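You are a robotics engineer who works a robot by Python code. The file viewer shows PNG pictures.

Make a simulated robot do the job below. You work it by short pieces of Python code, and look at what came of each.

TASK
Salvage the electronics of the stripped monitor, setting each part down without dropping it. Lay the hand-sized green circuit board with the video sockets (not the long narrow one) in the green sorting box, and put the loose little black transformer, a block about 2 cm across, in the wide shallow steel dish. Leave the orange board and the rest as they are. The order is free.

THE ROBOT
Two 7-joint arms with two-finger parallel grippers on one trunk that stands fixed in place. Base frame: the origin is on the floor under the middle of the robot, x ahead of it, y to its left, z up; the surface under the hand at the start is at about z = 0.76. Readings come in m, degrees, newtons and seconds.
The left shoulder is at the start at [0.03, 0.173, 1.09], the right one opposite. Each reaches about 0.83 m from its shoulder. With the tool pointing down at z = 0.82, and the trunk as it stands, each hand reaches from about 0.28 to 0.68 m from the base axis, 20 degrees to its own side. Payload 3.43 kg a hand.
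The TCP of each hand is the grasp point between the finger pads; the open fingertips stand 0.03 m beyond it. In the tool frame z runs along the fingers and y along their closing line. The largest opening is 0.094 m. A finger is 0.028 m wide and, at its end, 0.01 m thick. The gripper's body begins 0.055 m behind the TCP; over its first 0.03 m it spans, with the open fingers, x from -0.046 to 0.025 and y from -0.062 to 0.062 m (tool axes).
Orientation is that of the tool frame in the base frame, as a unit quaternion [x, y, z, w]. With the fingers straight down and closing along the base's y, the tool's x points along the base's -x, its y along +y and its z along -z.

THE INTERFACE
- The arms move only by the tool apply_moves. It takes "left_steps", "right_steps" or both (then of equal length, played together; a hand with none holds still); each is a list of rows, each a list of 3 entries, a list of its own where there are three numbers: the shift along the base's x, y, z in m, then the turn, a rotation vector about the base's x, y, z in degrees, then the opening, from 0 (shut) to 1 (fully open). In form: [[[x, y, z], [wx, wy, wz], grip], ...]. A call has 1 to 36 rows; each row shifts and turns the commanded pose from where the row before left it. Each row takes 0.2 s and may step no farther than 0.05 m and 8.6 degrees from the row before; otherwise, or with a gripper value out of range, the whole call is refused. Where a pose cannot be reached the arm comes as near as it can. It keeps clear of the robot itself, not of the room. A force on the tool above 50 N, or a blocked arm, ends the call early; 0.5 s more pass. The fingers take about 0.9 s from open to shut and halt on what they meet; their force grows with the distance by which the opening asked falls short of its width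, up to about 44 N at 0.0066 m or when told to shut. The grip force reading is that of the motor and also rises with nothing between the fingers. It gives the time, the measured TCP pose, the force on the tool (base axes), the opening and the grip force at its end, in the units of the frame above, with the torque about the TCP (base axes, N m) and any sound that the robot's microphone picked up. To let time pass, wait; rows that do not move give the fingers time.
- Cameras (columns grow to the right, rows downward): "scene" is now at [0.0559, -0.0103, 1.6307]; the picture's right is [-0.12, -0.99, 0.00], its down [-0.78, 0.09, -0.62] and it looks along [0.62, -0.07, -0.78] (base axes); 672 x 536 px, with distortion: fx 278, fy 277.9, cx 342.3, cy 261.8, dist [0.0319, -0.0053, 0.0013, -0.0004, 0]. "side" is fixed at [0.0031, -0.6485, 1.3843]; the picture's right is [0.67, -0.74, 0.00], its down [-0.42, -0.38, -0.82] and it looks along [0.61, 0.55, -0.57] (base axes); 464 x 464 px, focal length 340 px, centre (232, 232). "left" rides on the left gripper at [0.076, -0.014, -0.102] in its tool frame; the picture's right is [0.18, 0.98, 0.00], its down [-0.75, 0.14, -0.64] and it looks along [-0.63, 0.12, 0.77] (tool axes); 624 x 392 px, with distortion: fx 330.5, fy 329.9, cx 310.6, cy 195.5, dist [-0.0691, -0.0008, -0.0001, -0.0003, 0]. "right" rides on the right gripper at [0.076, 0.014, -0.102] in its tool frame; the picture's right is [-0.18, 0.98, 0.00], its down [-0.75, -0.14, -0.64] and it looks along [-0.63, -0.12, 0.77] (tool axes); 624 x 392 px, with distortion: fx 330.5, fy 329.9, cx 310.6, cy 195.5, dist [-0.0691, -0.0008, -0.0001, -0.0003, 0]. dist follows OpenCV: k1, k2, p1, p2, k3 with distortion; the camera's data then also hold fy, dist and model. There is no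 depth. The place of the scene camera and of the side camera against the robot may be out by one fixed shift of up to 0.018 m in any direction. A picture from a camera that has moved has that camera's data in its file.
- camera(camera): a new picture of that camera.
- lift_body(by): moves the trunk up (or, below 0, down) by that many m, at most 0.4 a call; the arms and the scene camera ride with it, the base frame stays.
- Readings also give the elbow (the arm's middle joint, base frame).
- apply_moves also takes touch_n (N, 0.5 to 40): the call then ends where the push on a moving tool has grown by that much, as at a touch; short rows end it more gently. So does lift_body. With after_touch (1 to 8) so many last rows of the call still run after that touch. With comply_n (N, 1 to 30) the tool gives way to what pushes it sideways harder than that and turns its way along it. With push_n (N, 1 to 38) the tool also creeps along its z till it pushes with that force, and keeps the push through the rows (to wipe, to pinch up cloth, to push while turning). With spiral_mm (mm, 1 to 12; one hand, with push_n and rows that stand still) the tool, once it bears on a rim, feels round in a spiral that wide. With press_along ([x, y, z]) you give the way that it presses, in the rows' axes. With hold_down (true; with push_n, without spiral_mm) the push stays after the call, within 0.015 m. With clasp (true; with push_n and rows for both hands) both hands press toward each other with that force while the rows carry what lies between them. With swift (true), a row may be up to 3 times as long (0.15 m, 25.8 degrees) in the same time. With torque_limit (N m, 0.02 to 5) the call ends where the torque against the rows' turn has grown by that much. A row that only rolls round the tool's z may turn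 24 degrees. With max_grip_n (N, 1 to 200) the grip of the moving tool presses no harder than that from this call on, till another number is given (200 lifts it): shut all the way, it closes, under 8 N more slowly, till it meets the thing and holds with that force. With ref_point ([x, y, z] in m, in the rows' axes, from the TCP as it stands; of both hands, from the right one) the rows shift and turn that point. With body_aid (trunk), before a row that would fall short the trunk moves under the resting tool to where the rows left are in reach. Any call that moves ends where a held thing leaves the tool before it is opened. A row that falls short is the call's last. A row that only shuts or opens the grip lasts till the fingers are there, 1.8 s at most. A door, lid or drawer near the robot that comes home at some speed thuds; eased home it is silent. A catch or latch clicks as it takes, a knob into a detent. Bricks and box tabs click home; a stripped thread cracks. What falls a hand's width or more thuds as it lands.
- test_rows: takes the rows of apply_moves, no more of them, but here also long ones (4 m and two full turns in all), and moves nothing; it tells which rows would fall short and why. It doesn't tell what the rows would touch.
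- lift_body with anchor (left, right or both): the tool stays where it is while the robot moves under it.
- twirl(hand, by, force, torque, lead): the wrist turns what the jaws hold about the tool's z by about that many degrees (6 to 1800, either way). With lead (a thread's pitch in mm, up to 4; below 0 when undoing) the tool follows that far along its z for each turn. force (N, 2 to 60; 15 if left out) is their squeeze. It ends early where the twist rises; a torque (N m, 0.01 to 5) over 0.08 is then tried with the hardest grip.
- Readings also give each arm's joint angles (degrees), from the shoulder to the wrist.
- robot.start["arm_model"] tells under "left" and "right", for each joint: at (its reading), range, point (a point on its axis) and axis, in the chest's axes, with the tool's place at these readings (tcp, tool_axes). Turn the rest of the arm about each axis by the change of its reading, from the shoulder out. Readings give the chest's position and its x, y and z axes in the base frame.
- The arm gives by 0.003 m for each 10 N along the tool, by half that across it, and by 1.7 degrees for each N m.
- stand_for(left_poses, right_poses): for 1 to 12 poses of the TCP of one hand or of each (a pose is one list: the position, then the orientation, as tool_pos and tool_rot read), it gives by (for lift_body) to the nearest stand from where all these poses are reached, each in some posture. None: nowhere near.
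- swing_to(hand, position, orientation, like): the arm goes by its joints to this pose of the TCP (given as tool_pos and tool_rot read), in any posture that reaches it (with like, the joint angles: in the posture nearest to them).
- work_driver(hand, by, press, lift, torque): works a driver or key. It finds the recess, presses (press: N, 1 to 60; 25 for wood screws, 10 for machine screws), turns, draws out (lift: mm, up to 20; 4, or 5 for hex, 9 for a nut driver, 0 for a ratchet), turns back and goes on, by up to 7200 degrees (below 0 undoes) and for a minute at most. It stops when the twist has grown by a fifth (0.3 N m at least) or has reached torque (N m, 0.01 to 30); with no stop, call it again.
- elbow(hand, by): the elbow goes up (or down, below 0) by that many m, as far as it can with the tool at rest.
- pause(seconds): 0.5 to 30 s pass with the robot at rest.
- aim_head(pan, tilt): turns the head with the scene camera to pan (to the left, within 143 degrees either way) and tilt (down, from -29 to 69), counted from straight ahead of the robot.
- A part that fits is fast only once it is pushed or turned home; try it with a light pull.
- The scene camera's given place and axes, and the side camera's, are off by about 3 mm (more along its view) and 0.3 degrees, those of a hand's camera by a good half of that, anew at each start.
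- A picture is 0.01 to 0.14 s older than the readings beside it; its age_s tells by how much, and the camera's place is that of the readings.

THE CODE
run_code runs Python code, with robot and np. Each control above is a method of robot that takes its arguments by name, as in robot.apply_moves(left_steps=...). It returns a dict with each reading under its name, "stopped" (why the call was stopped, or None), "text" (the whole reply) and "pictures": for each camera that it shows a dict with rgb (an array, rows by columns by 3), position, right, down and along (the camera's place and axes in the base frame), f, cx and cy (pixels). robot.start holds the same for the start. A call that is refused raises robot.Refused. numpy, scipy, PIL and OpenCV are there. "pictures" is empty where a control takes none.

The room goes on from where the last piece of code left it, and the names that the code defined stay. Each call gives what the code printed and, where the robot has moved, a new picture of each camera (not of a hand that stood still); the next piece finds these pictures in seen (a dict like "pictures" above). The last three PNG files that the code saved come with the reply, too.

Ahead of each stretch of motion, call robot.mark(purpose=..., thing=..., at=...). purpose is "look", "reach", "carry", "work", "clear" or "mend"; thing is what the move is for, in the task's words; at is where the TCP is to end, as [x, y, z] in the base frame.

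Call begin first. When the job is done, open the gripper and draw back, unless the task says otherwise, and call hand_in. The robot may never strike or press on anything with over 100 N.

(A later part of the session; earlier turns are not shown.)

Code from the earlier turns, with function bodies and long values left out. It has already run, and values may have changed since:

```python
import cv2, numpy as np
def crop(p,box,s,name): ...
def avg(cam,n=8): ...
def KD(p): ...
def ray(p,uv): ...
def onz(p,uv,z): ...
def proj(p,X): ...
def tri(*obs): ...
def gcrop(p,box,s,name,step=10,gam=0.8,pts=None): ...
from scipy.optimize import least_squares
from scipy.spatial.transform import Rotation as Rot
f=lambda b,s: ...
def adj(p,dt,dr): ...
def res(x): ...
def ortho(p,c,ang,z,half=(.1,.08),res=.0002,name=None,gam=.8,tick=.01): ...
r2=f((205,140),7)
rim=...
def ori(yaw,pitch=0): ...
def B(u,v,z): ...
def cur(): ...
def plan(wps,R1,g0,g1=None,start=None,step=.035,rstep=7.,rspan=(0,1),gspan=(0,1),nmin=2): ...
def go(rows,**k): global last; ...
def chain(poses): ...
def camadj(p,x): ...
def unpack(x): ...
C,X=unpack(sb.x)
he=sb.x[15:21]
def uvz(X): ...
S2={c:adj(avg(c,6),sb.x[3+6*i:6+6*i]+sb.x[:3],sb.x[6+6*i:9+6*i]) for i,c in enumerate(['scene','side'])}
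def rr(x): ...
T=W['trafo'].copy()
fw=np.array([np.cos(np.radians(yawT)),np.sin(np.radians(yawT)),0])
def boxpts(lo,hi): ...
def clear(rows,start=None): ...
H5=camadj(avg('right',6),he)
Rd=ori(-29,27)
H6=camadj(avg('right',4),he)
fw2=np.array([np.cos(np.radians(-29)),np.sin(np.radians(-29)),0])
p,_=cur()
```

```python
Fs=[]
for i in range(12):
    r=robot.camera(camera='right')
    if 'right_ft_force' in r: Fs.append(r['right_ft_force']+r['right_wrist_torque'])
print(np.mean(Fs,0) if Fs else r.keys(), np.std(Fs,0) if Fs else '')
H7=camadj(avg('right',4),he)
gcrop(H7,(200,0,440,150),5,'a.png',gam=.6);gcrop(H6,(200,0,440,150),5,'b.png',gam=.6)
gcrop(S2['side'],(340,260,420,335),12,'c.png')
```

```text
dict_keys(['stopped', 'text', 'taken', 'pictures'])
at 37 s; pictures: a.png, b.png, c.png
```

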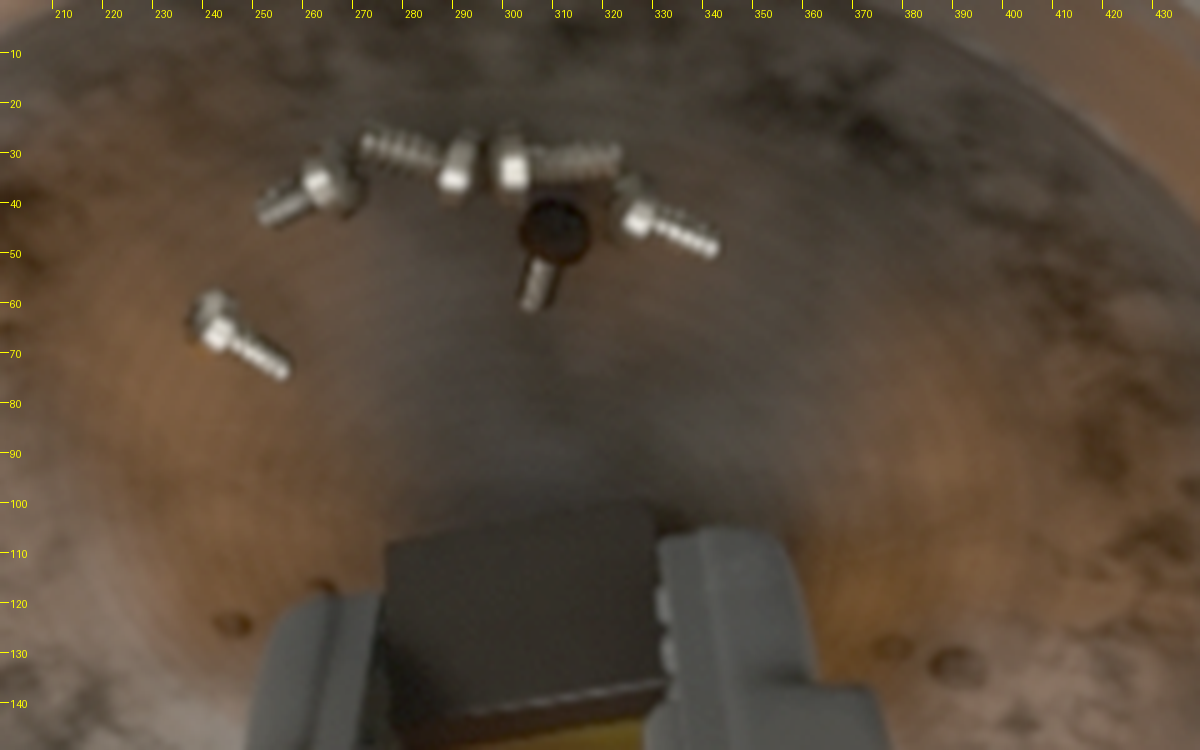

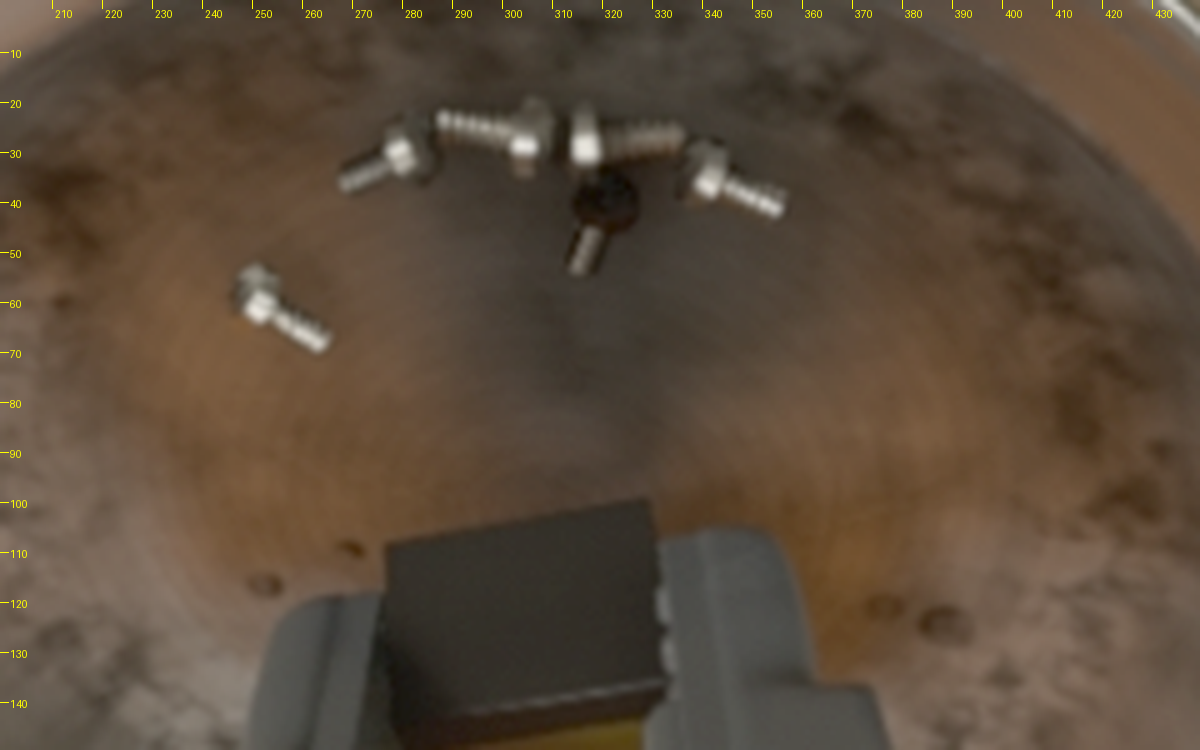

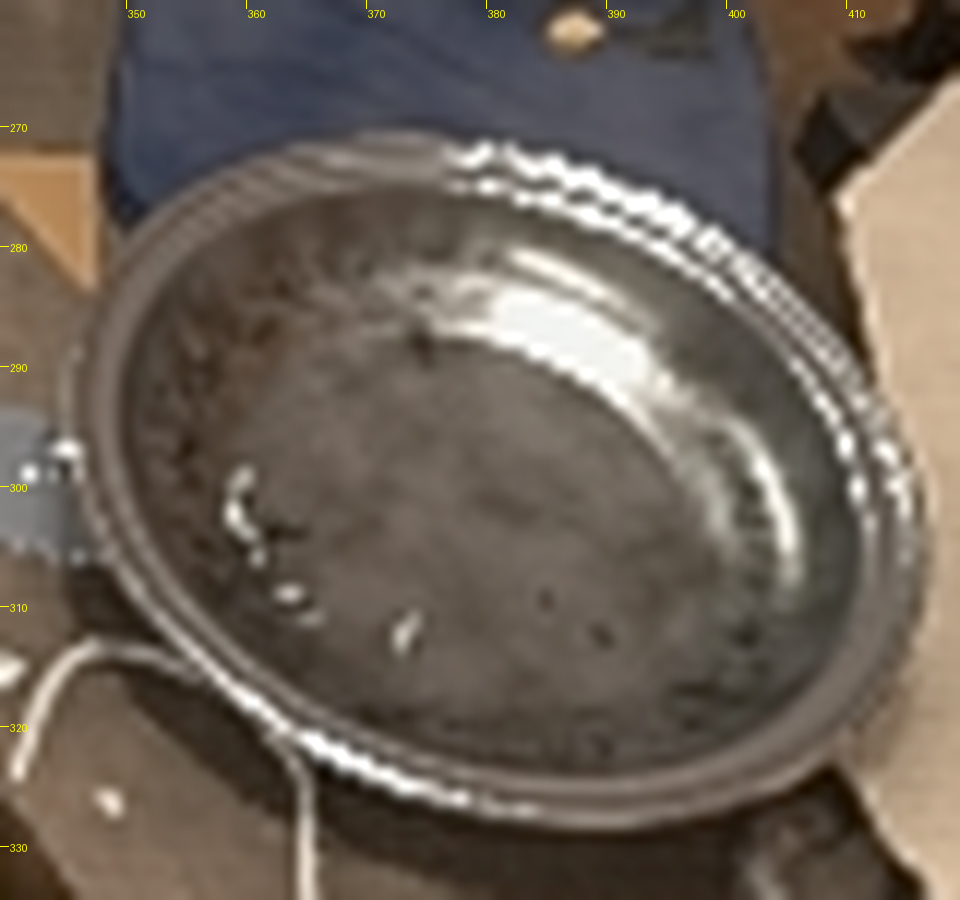

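```python
g=f((200,0),5);i3=f((340,260),12)
for a,b,c,d in [((232,626),(265,585),r2(322,388),i3(602,636)),((321,586),(351,549),r2(374,388),i3(547,599)),((958,666),(945,624),r2(628,530),i3(421,343))]:
    X,e=tri((H6,g(*b)),(C['right'],c),(S2['side'],d));print(X,e,'H7 err px',proj(H7,X)[0]-g(*a),'H6',proj(H6,X)[0]-g(*b))
r=robot.pause(seconds=.5);print(r['text'])
S3=avg('side',4);gcrop(S3,(300,230,440,345),8,'a.png')
```

```text
[ 0.6456 -0.5591  0.7733] [0.1, 0.1, 0.2] H7 err px [0.8726 1.4291] H6 [0.1422 0.2272]
[ 0.6471 -0.5478  0.7739] [0.2, 0.2, 0.2] H7 err px [0.9719 2.1581] H6 [-0.0756  0.3431]
[ 0.6898 -0.5023  0.7828] [1.4, 0.7, 0.9] H7 err px [-1.3872 -0.8634] H6 [-1.4883 -2.1081]
clock: 41.3
left_tool_pos: [0.4918, 0.0048, 1.0177]
left_tool_rot: [0.0, 1.0, 0.0, 0.0]
left_ft_force: [-0.2, 0.0, -0.2]
left_mean force: [-0.04, -0.44, -0.13]
left_wrist_torque: [-0.04, 0.03, 0.0]
left_width: 0.0942
left_gripper_force: 0.0
left_joint angles: [-30.2, 42.9, -10.1, 83.7, -13.2, 62.3, 29.4]
left_elbow: [0.2464, 0.1395, 1.3304]
right_tool_pos: [0.6442, -0.5206, 0.82]
right_tool_rot: [0.24, 0.943, -0.058, 0.225]
right_ft_force: [-0.8, -0.2, 1.0]
right_mean force: [-0.71, -0.07, 0.78]
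right_wrist_torque: [0.04, -0.01, 0.03]
right_width: 0.0232
right_gripper_force: 17.8
right_joint angles: [34.9, 75.9, 19.7, 26.7, -43.6, 44.3, 10.5]
right_elbow: [0.2971, -0.3526, 1.0741]
trunk travel left (down, up): [-0.207, 0.203]
chest position: [-0.0009, 0.0004, 1.0909]
chest axes: [[1.0, 0.0, 0.0001], [0.0, 1.0, 0.0], [-0.0001, 0.0, 1.0]]
head pan, tilt: [-6.8, 51.7]
at 42 s; pictures: scene, side, a.png
```

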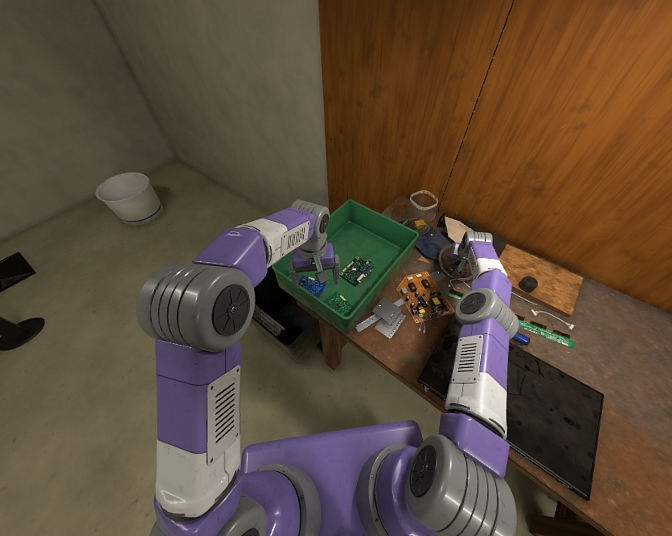

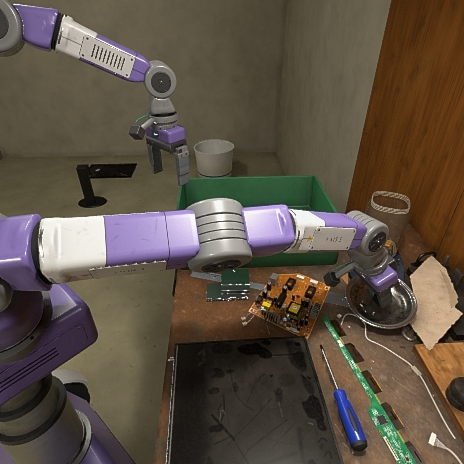

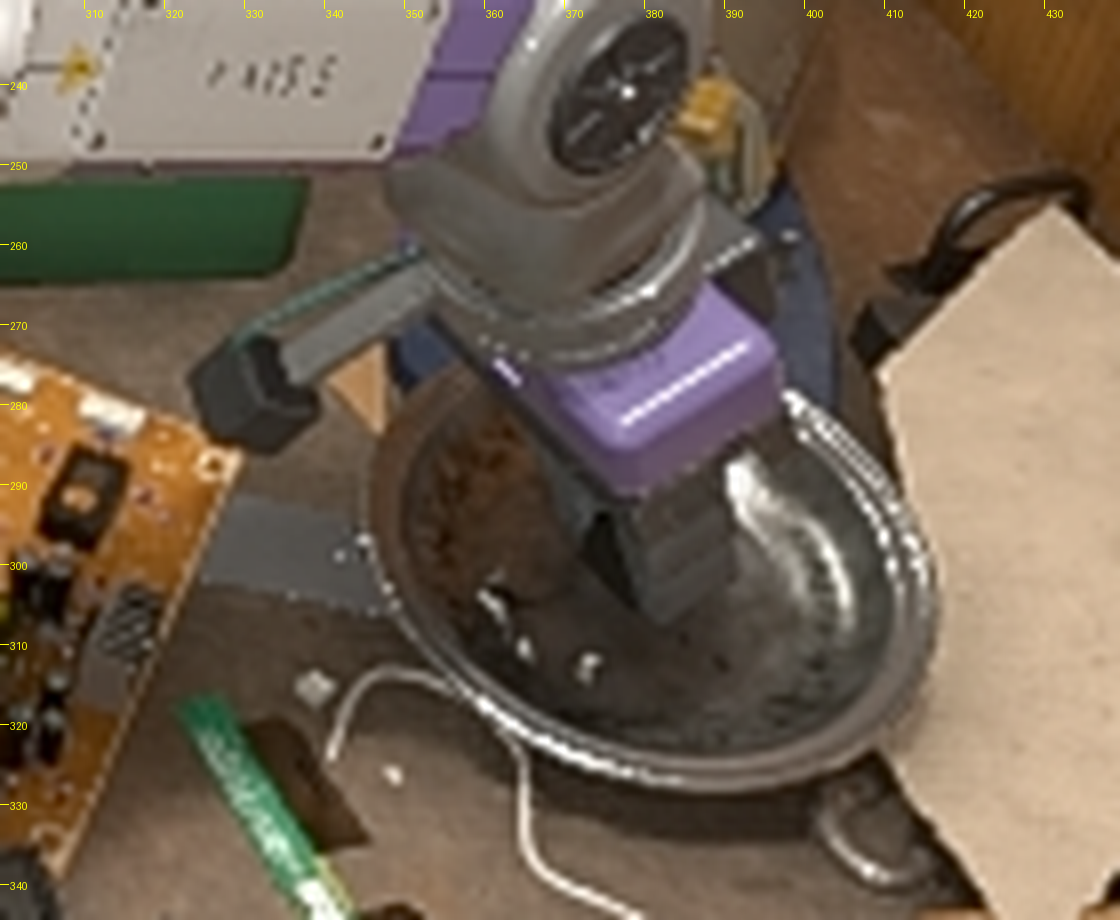

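```python
rim2={k:(C[k],v) for k,v in rim.items()}
rim2['h6']=(H6,[(134,72),(143,30),(160,3),(150,125),(180,163),(487,85),(478,45),(455,15),(478,130),(445,177),(312,211)])
def onplane(p,uv,c,n):
    o,d=ray(p,uv);return o+d*((c-o)@n)/(d@n)
def rr(x):
    n=np.array([x[4],x[5],1.]);return np.array([np.linalg.norm(onplane(p,uv,x[:3],n)-x[:3])-x[3] for p,l in rim2.values() for uv in l])
s=least_squares(rr,[.65,-.52,.79,.08,0,0]);print(s.x,np.abs(s.fun).max(),np.degrees(np.arctan(np.hypot(*s.x[4:]))))
nd=np.array([s.x[4],s.x[5],1.]);nd/=np.linalg.norm(nd);f0=np.array([0.6464,-0.5535,0.7736]);print('depth',(s.x[:3]-f0)@nd)
h5=f((235,20),6)
for z in[.758,.76,.762,.764]:
    a,b=onz(H5,h5(283,97),z),onz(H5,h5(570,46),z);print(z,np.linalg.norm(a-b),((a+b)/2-T)@fw)
for z in[.778,.78,.782,.784,.786]:
    a,b=onz(H7,g(386,545),z),onz(H7,g(648,497),z);print(z,np.linalg.norm(a-b),[(round(float((q-f0)@nd*1000),1)) for q in(a,b,a+.024*fw2,b+.024*fw2)])
print(robot.pause(seconds=1)['right_mean force'])
```

```text
[ 0.6511 -0.5286  0.7959  0.0779 -0.2136 -0.0451] 0.003839590458462286 12.316952893461488
depth 0.019753310136707423
0.758 0.023880978749681987 -0.007948880822425146
0.76 0.02353413105196481 -0.009599747808045341
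0.762 0.023187283354247645 -0.011250614793665476
0.764 0.022840435656530454 -0.01290148177928561
0.778 0.024166531699665948 [4.5, 1.2, 0.6, -2.7]
0.78 0.02366878675828108 [6.7, 3.5, 2.9, -0.4]
0.782 0.02317104181689641 [9.0, 5.9, 5.2, 2.0]
0.784 0.022673296875511645 [11.3, 8.2, 7.4, 4.3]
0.786 0.022175551934127027 [13.6, 10.5, 9.7, 6.7]
[-0.44, 0.08, 0.53]
at 47 s; pictures: scene, side
```

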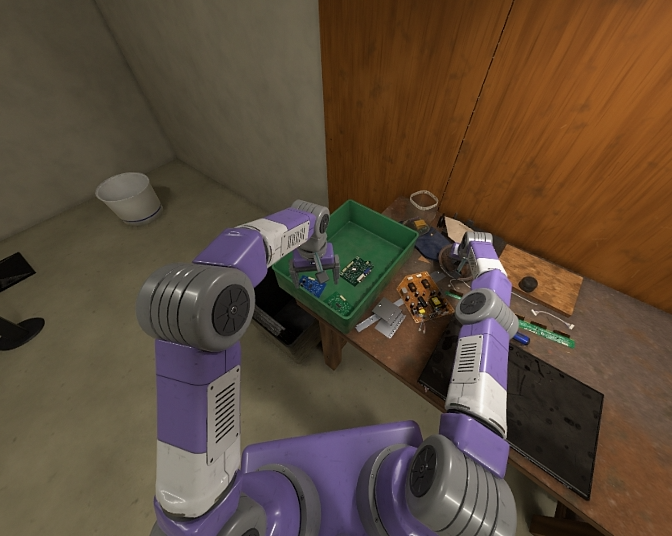

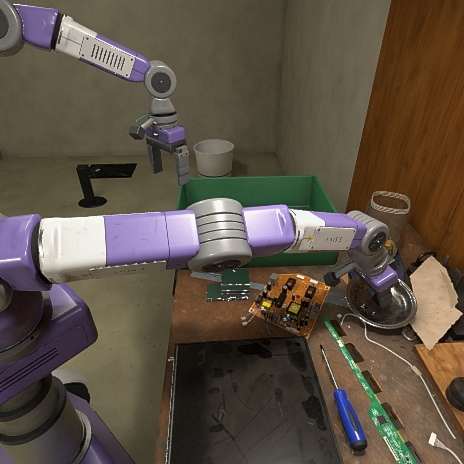

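```python
p,_=cur();corner=onz(H7,g(648,497),.782)+.024*fw2
ax=np.cross([0,0,1],nd);ax/=np.linalg.norm(ax);print(corner-p,ax)
rows=[[[0,0,0],(ax*2.75).tolist(),0]]*4+[[[0,0,-.0008],[0,0,0],0]]*4
end=corner+Rot.from_rotvec(ax*11,degrees=True).apply(p-corner)
robot.mark(purpose='carry',thing='little black transformer',at=end.tolist())
go(rows,ref_point=(corner-p).tolist(),touch_n=2.5);print(end)
```

```text
[ 0.0255 -0.0021 -0.0379] [ 0.2063 -0.9785  0.    ]
8 rows {'stopped': "stopped in row 2 (right hand): the force on the tool changed by as much as was asked; the commanded pose now lies on the row's line, as far along as the tool got", 'clock': 48.1, 'right_tool_pos': [0.6458, -0.5229, 0.8208], 'right_tool_rot': [0.241, 0.942, -0.055, 0.227], 'right_ft_force': [-1.4, 0.2, 0.4], 'right_wrist_torque': [0.03, 0.02, -0.01], 'right_width': 0.0232, 'right_gripper_force': 16.8, 'right_joint angles': [34.7, 77.0, 20.3, 24.4, -43.0, 45.2, 9.2], 'right_elbow': [0.3012, -0.3539, 1.0688], 'chest position': [-0.0013, 0.0001, 1.0909]}
[]
[ 0.6376 -0.5218  0.8145]
at 48 s; pictures: scene, side
```

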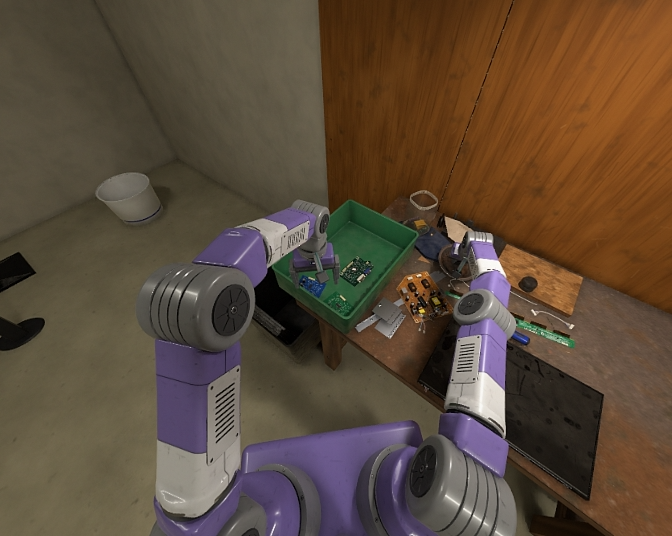

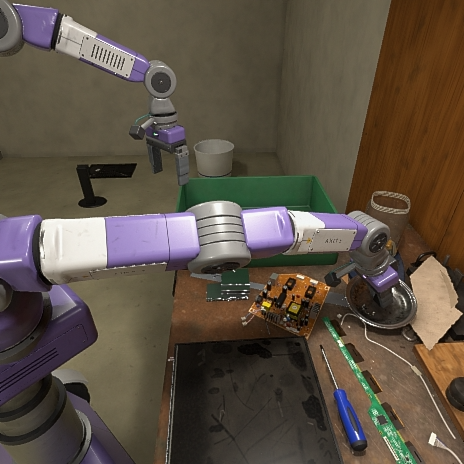

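```python
p1,R1=cur();ref=(corner-p)
Rgoal=Rot.from_rotvec(ax*11.5,degrees=True)*Rd;rv=np.degrees((Rgoal*R1.inv()).as_rotvec())
robot.mark(purpose='carry',thing='little black transformer',at=end.tolist())
go([[(nd*.0015).tolist(),(rv*.15).tolist(),0],[(nd*.001).tolist(),(rv*.3).tolist(),0],[[0,0,0],(rv*.35).tolist(),0],[[0,0,0],(rv*.2).tolist(),0]],ref_point=ref.tolist())
go([[(-nd*.001).tolist(),[0,0,0],0]]*8,touch_n=2.5)
```

```text
4 rows {'stopped': None, 'clock': 49.4, 'right_tool_pos': [0.6393, -0.5241, 0.8179], 'right_tool_rot': [0.254, 0.915, -0.016, 0.313], 'right_ft_force': [-0.1, -0.4, -0.2], 'right_wrist_torque': [0.0, 0.02, 0.04], 'right_width': 0.0232, 'right_gripper_force': 16.5, 'right_joint angles': [41.1, 67.2, 18.8, 48.9, -44.0, 22.6, 18.2], 'right_elbow': [0.2695, -0.3875, 1.1103], 'chest position': [-0.0009, 0.0003, 1.0909]}
[]
8 rows {'stopped': "stopped in row 6 (right hand): the force on the tool changed by as much as was asked; the commanded pose now lies on the row's line, as far along as the tool got", 'clock': 51.0, 'right_tool_pos': [0.6385, -0.5236, 0.814], 'right_tool_rot': [0.254, 0.915, -0.017, 0.312], 'right_ft_force': [0.1, 0.3, 0.8], 'right_wrist_torque': [0.01, 0.01, 0.07], 'right_width': 0.0232, 'right_gripper_force': 16.8, 'right_joint angles': [41.1, 67.5, 18.8, 48.6, -43.9, 22.7, 18.0], 'right_elbow': [0.2755, -0.3915, 1.1118], 'chest position': [-0.0009, 0.0004, 1.0909]}
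[]
at 51 s; pictures: scene, right, side
```

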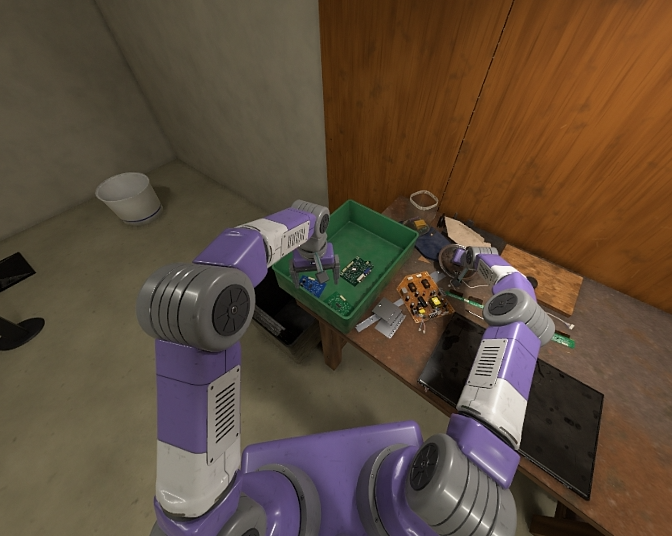

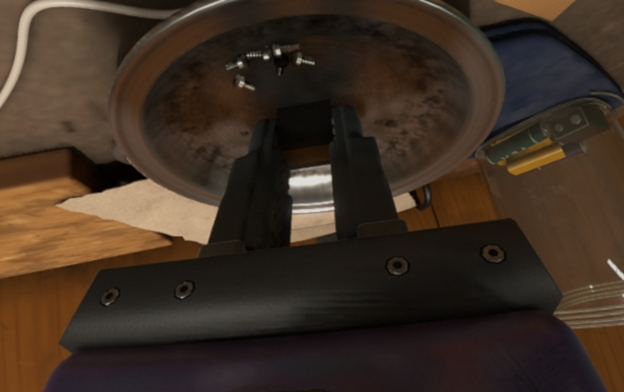

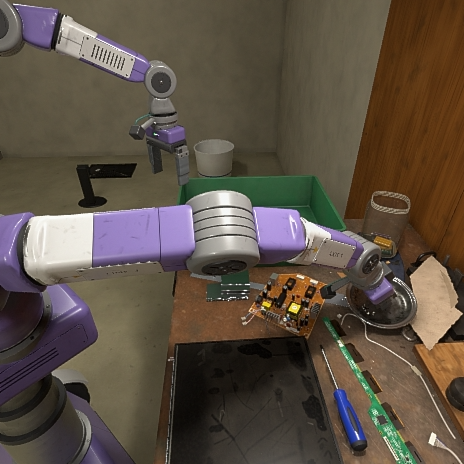

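```python
p,R=cur();fin=np.array([.53,-.49,.97])
rows=plan([p+nd*.045-.008*fw2,fin],ori(-25,15),.42,1,rspan=(.25,1),gspan=(.3,.9))
t=robot.test_rows(right_steps=rows)['text'];print(t);clear(rows);assert 'every row' in t
robot.mark(purpose='clear',thing='little black transformer',at=fin.tolist())
go([[[0,0,0],[0,0,0],.42]])
go(rows)
E={c:avg(c,4) for c in['scene','side','right']}
gcrop(E['scene'],(260,190,490,360),5,'a.png');gcrop(E['side'],(165,165,430,340),5,'b.png')
```

```text
every row is in reach
[(122, 354), (132, 349), (137, 347), (144, 347), (155, 345), (168, 342), (180, 340), (187, 338)]
1 rows {'stopped': None, 'clock': 52.5, 'right_tool_pos': [0.6387, -0.5236, 0.8141], 'right_tool_rot': [0.254, 0.915, -0.017, 0.312], 'right_ft_force': [1.1, -0.5, -1.1], 'right_wrist_torque': [-0.01, -0.03, 0.0], 'right_width': 0.039, 'right_gripper_force': 0.1, 'right_joint angles': [41.1, 67.5, 18.7, 48.6, -44.0, 22.7, 18.0], 'right_elbow': [0.2755, -0.3915, 1.1118], 'chest position': [-0.0008, 0.0004, 1.0909]}
[]
8 rows {'stopped': None, 'clock': 54.7, 'right_tool_pos': [0.5318, -0.4882, 0.9714], 'right_tool_rot': [0.215, 0.968, -0.029, 0.128], 'right_ft_force': [0.4, 1.2, 0.5], 'right_wrist_torque': [-0.03, 0.02, 0.01], 'right_width': 0.094, 'right_gripper_force': 0.1, 'right_joint angles': [40.3, 38.5, 19.9, 71.3, -37.2, 51.8, 13.7], 'right_elbow': [0.2113, -0.3809, 1.2633], 'chest position': [-0.0008, 0.0003, 1.0909]}
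[]
at 55 s; pictures: scene, right, side, a.png, b.png
```

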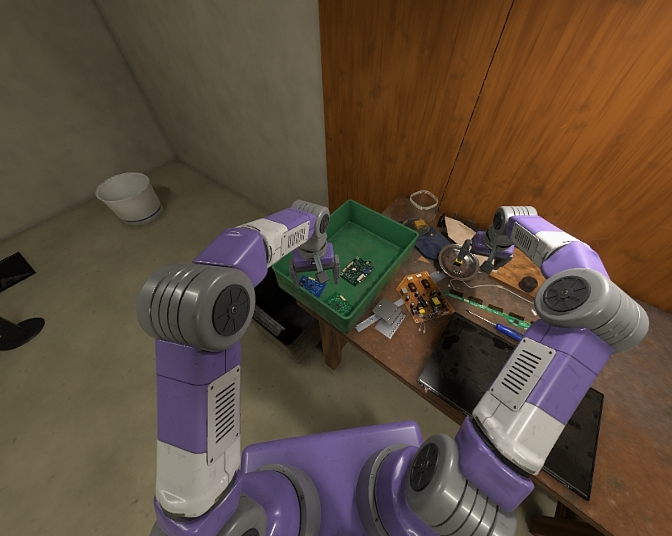

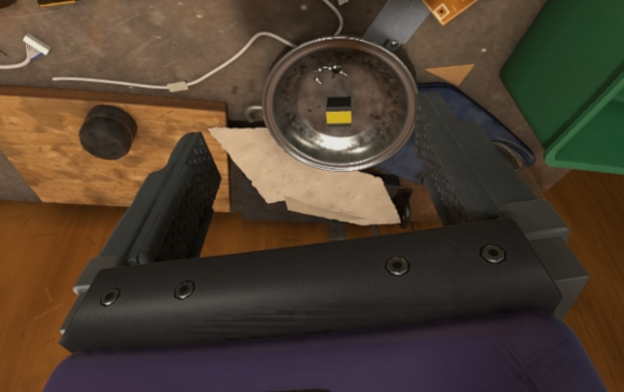

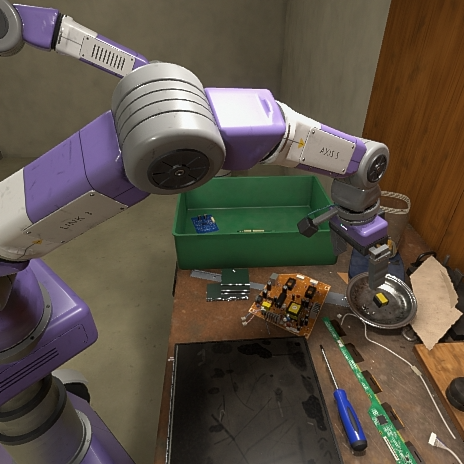

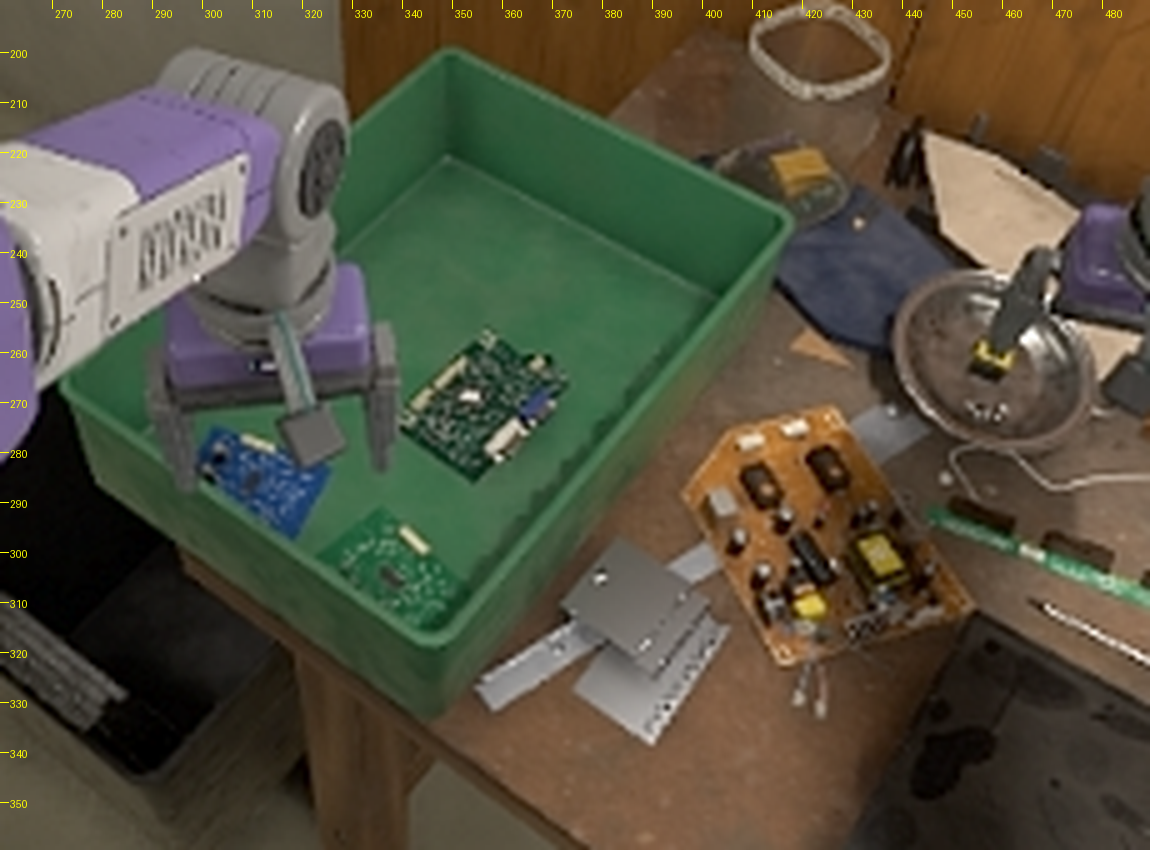

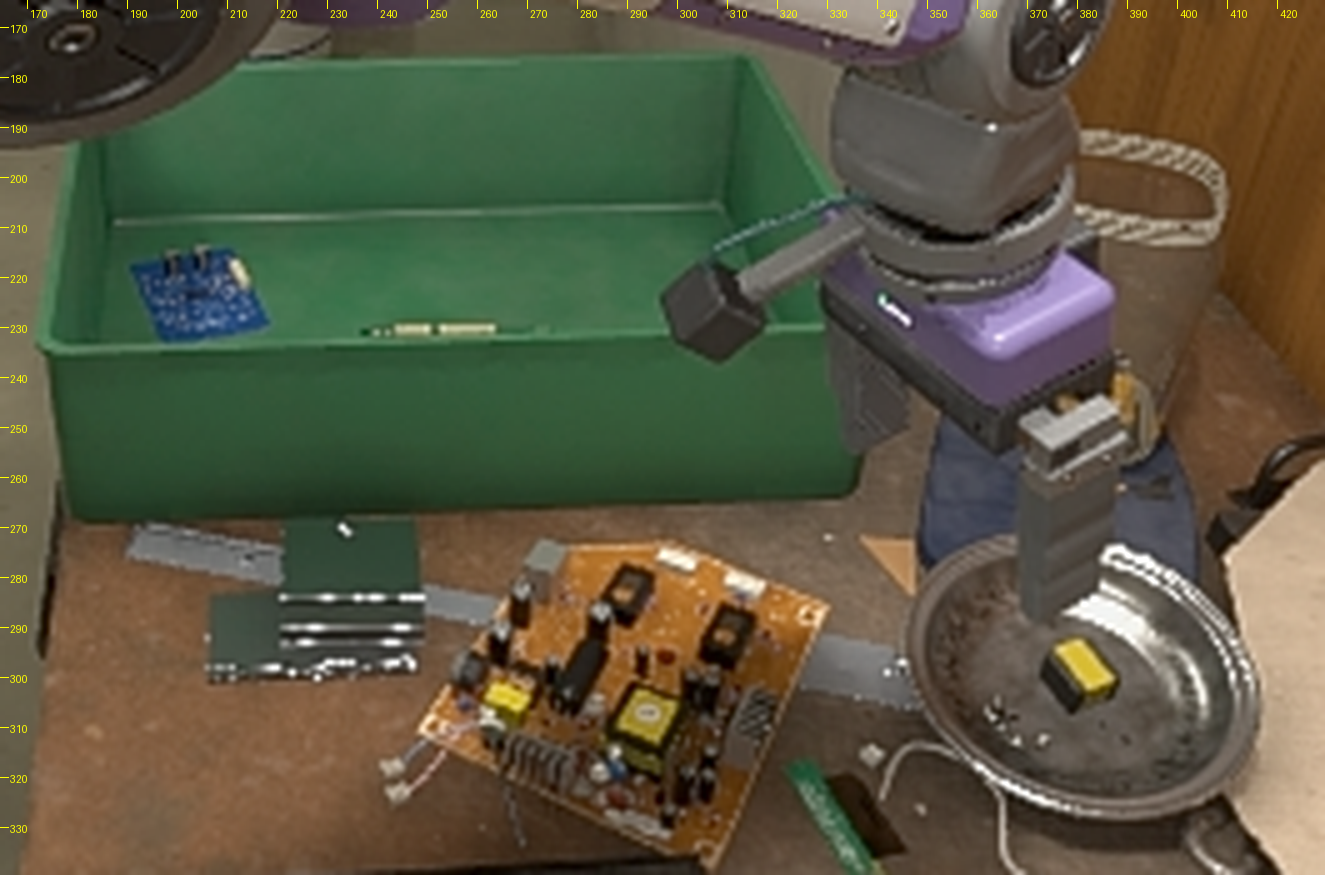

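```python
robot.pause(seconds=2)
E2=avg('right',3)
def yc(p):
    a=p['rgb'][80:150,300:380].astype(int);m=(a[...,0]>140)&(a[...,1]>120)&(a[...,2]<80);return np.argwhere(m).mean(0)
print(yc(E['right']),yc(E2));gcrop(E2,(250,25,430,180),5,'a.png')
```

```text
[36.7544 38.4484] [36.8503 38.8367]
at 57 s; pictures: scene, side, a.png
```

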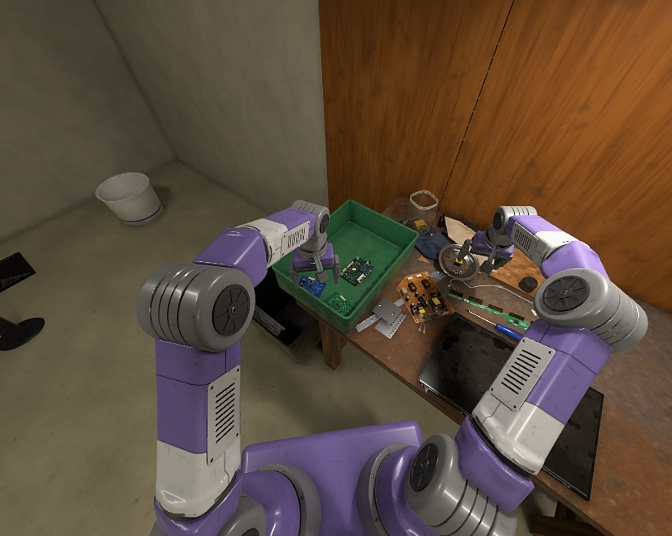

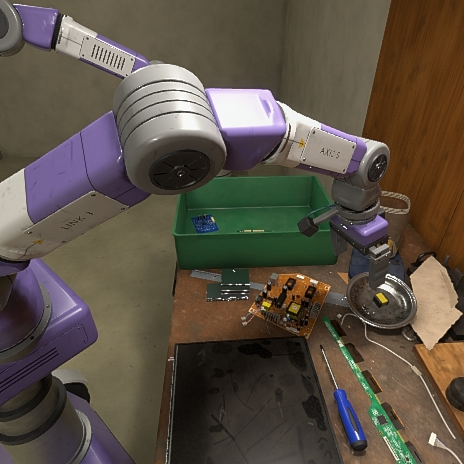

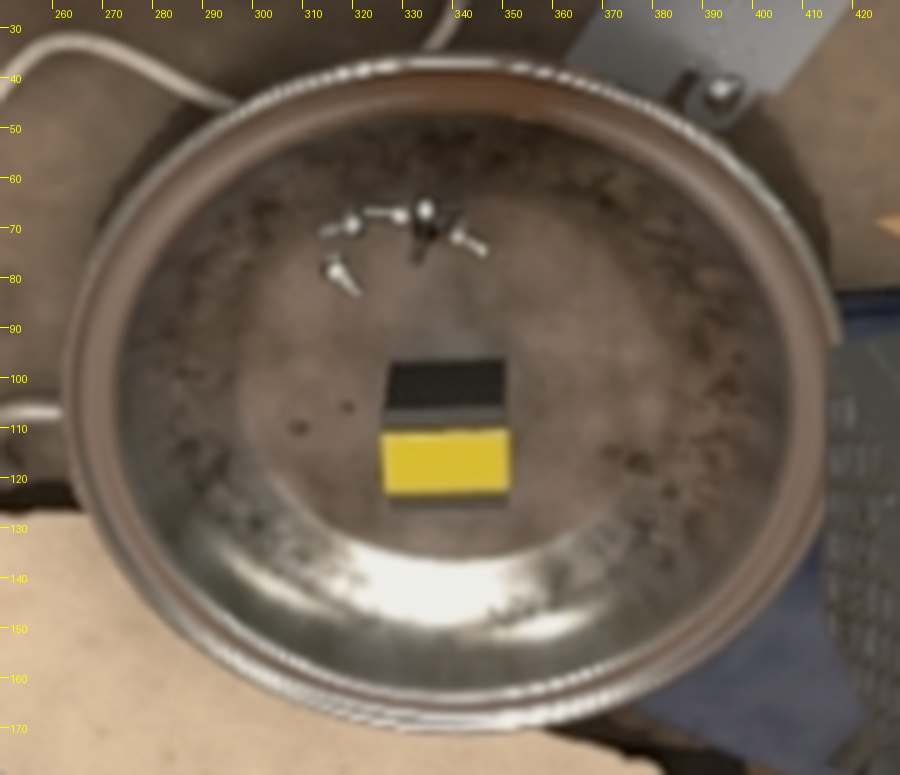

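Request:
hand_in()

```text
Handed in.
```

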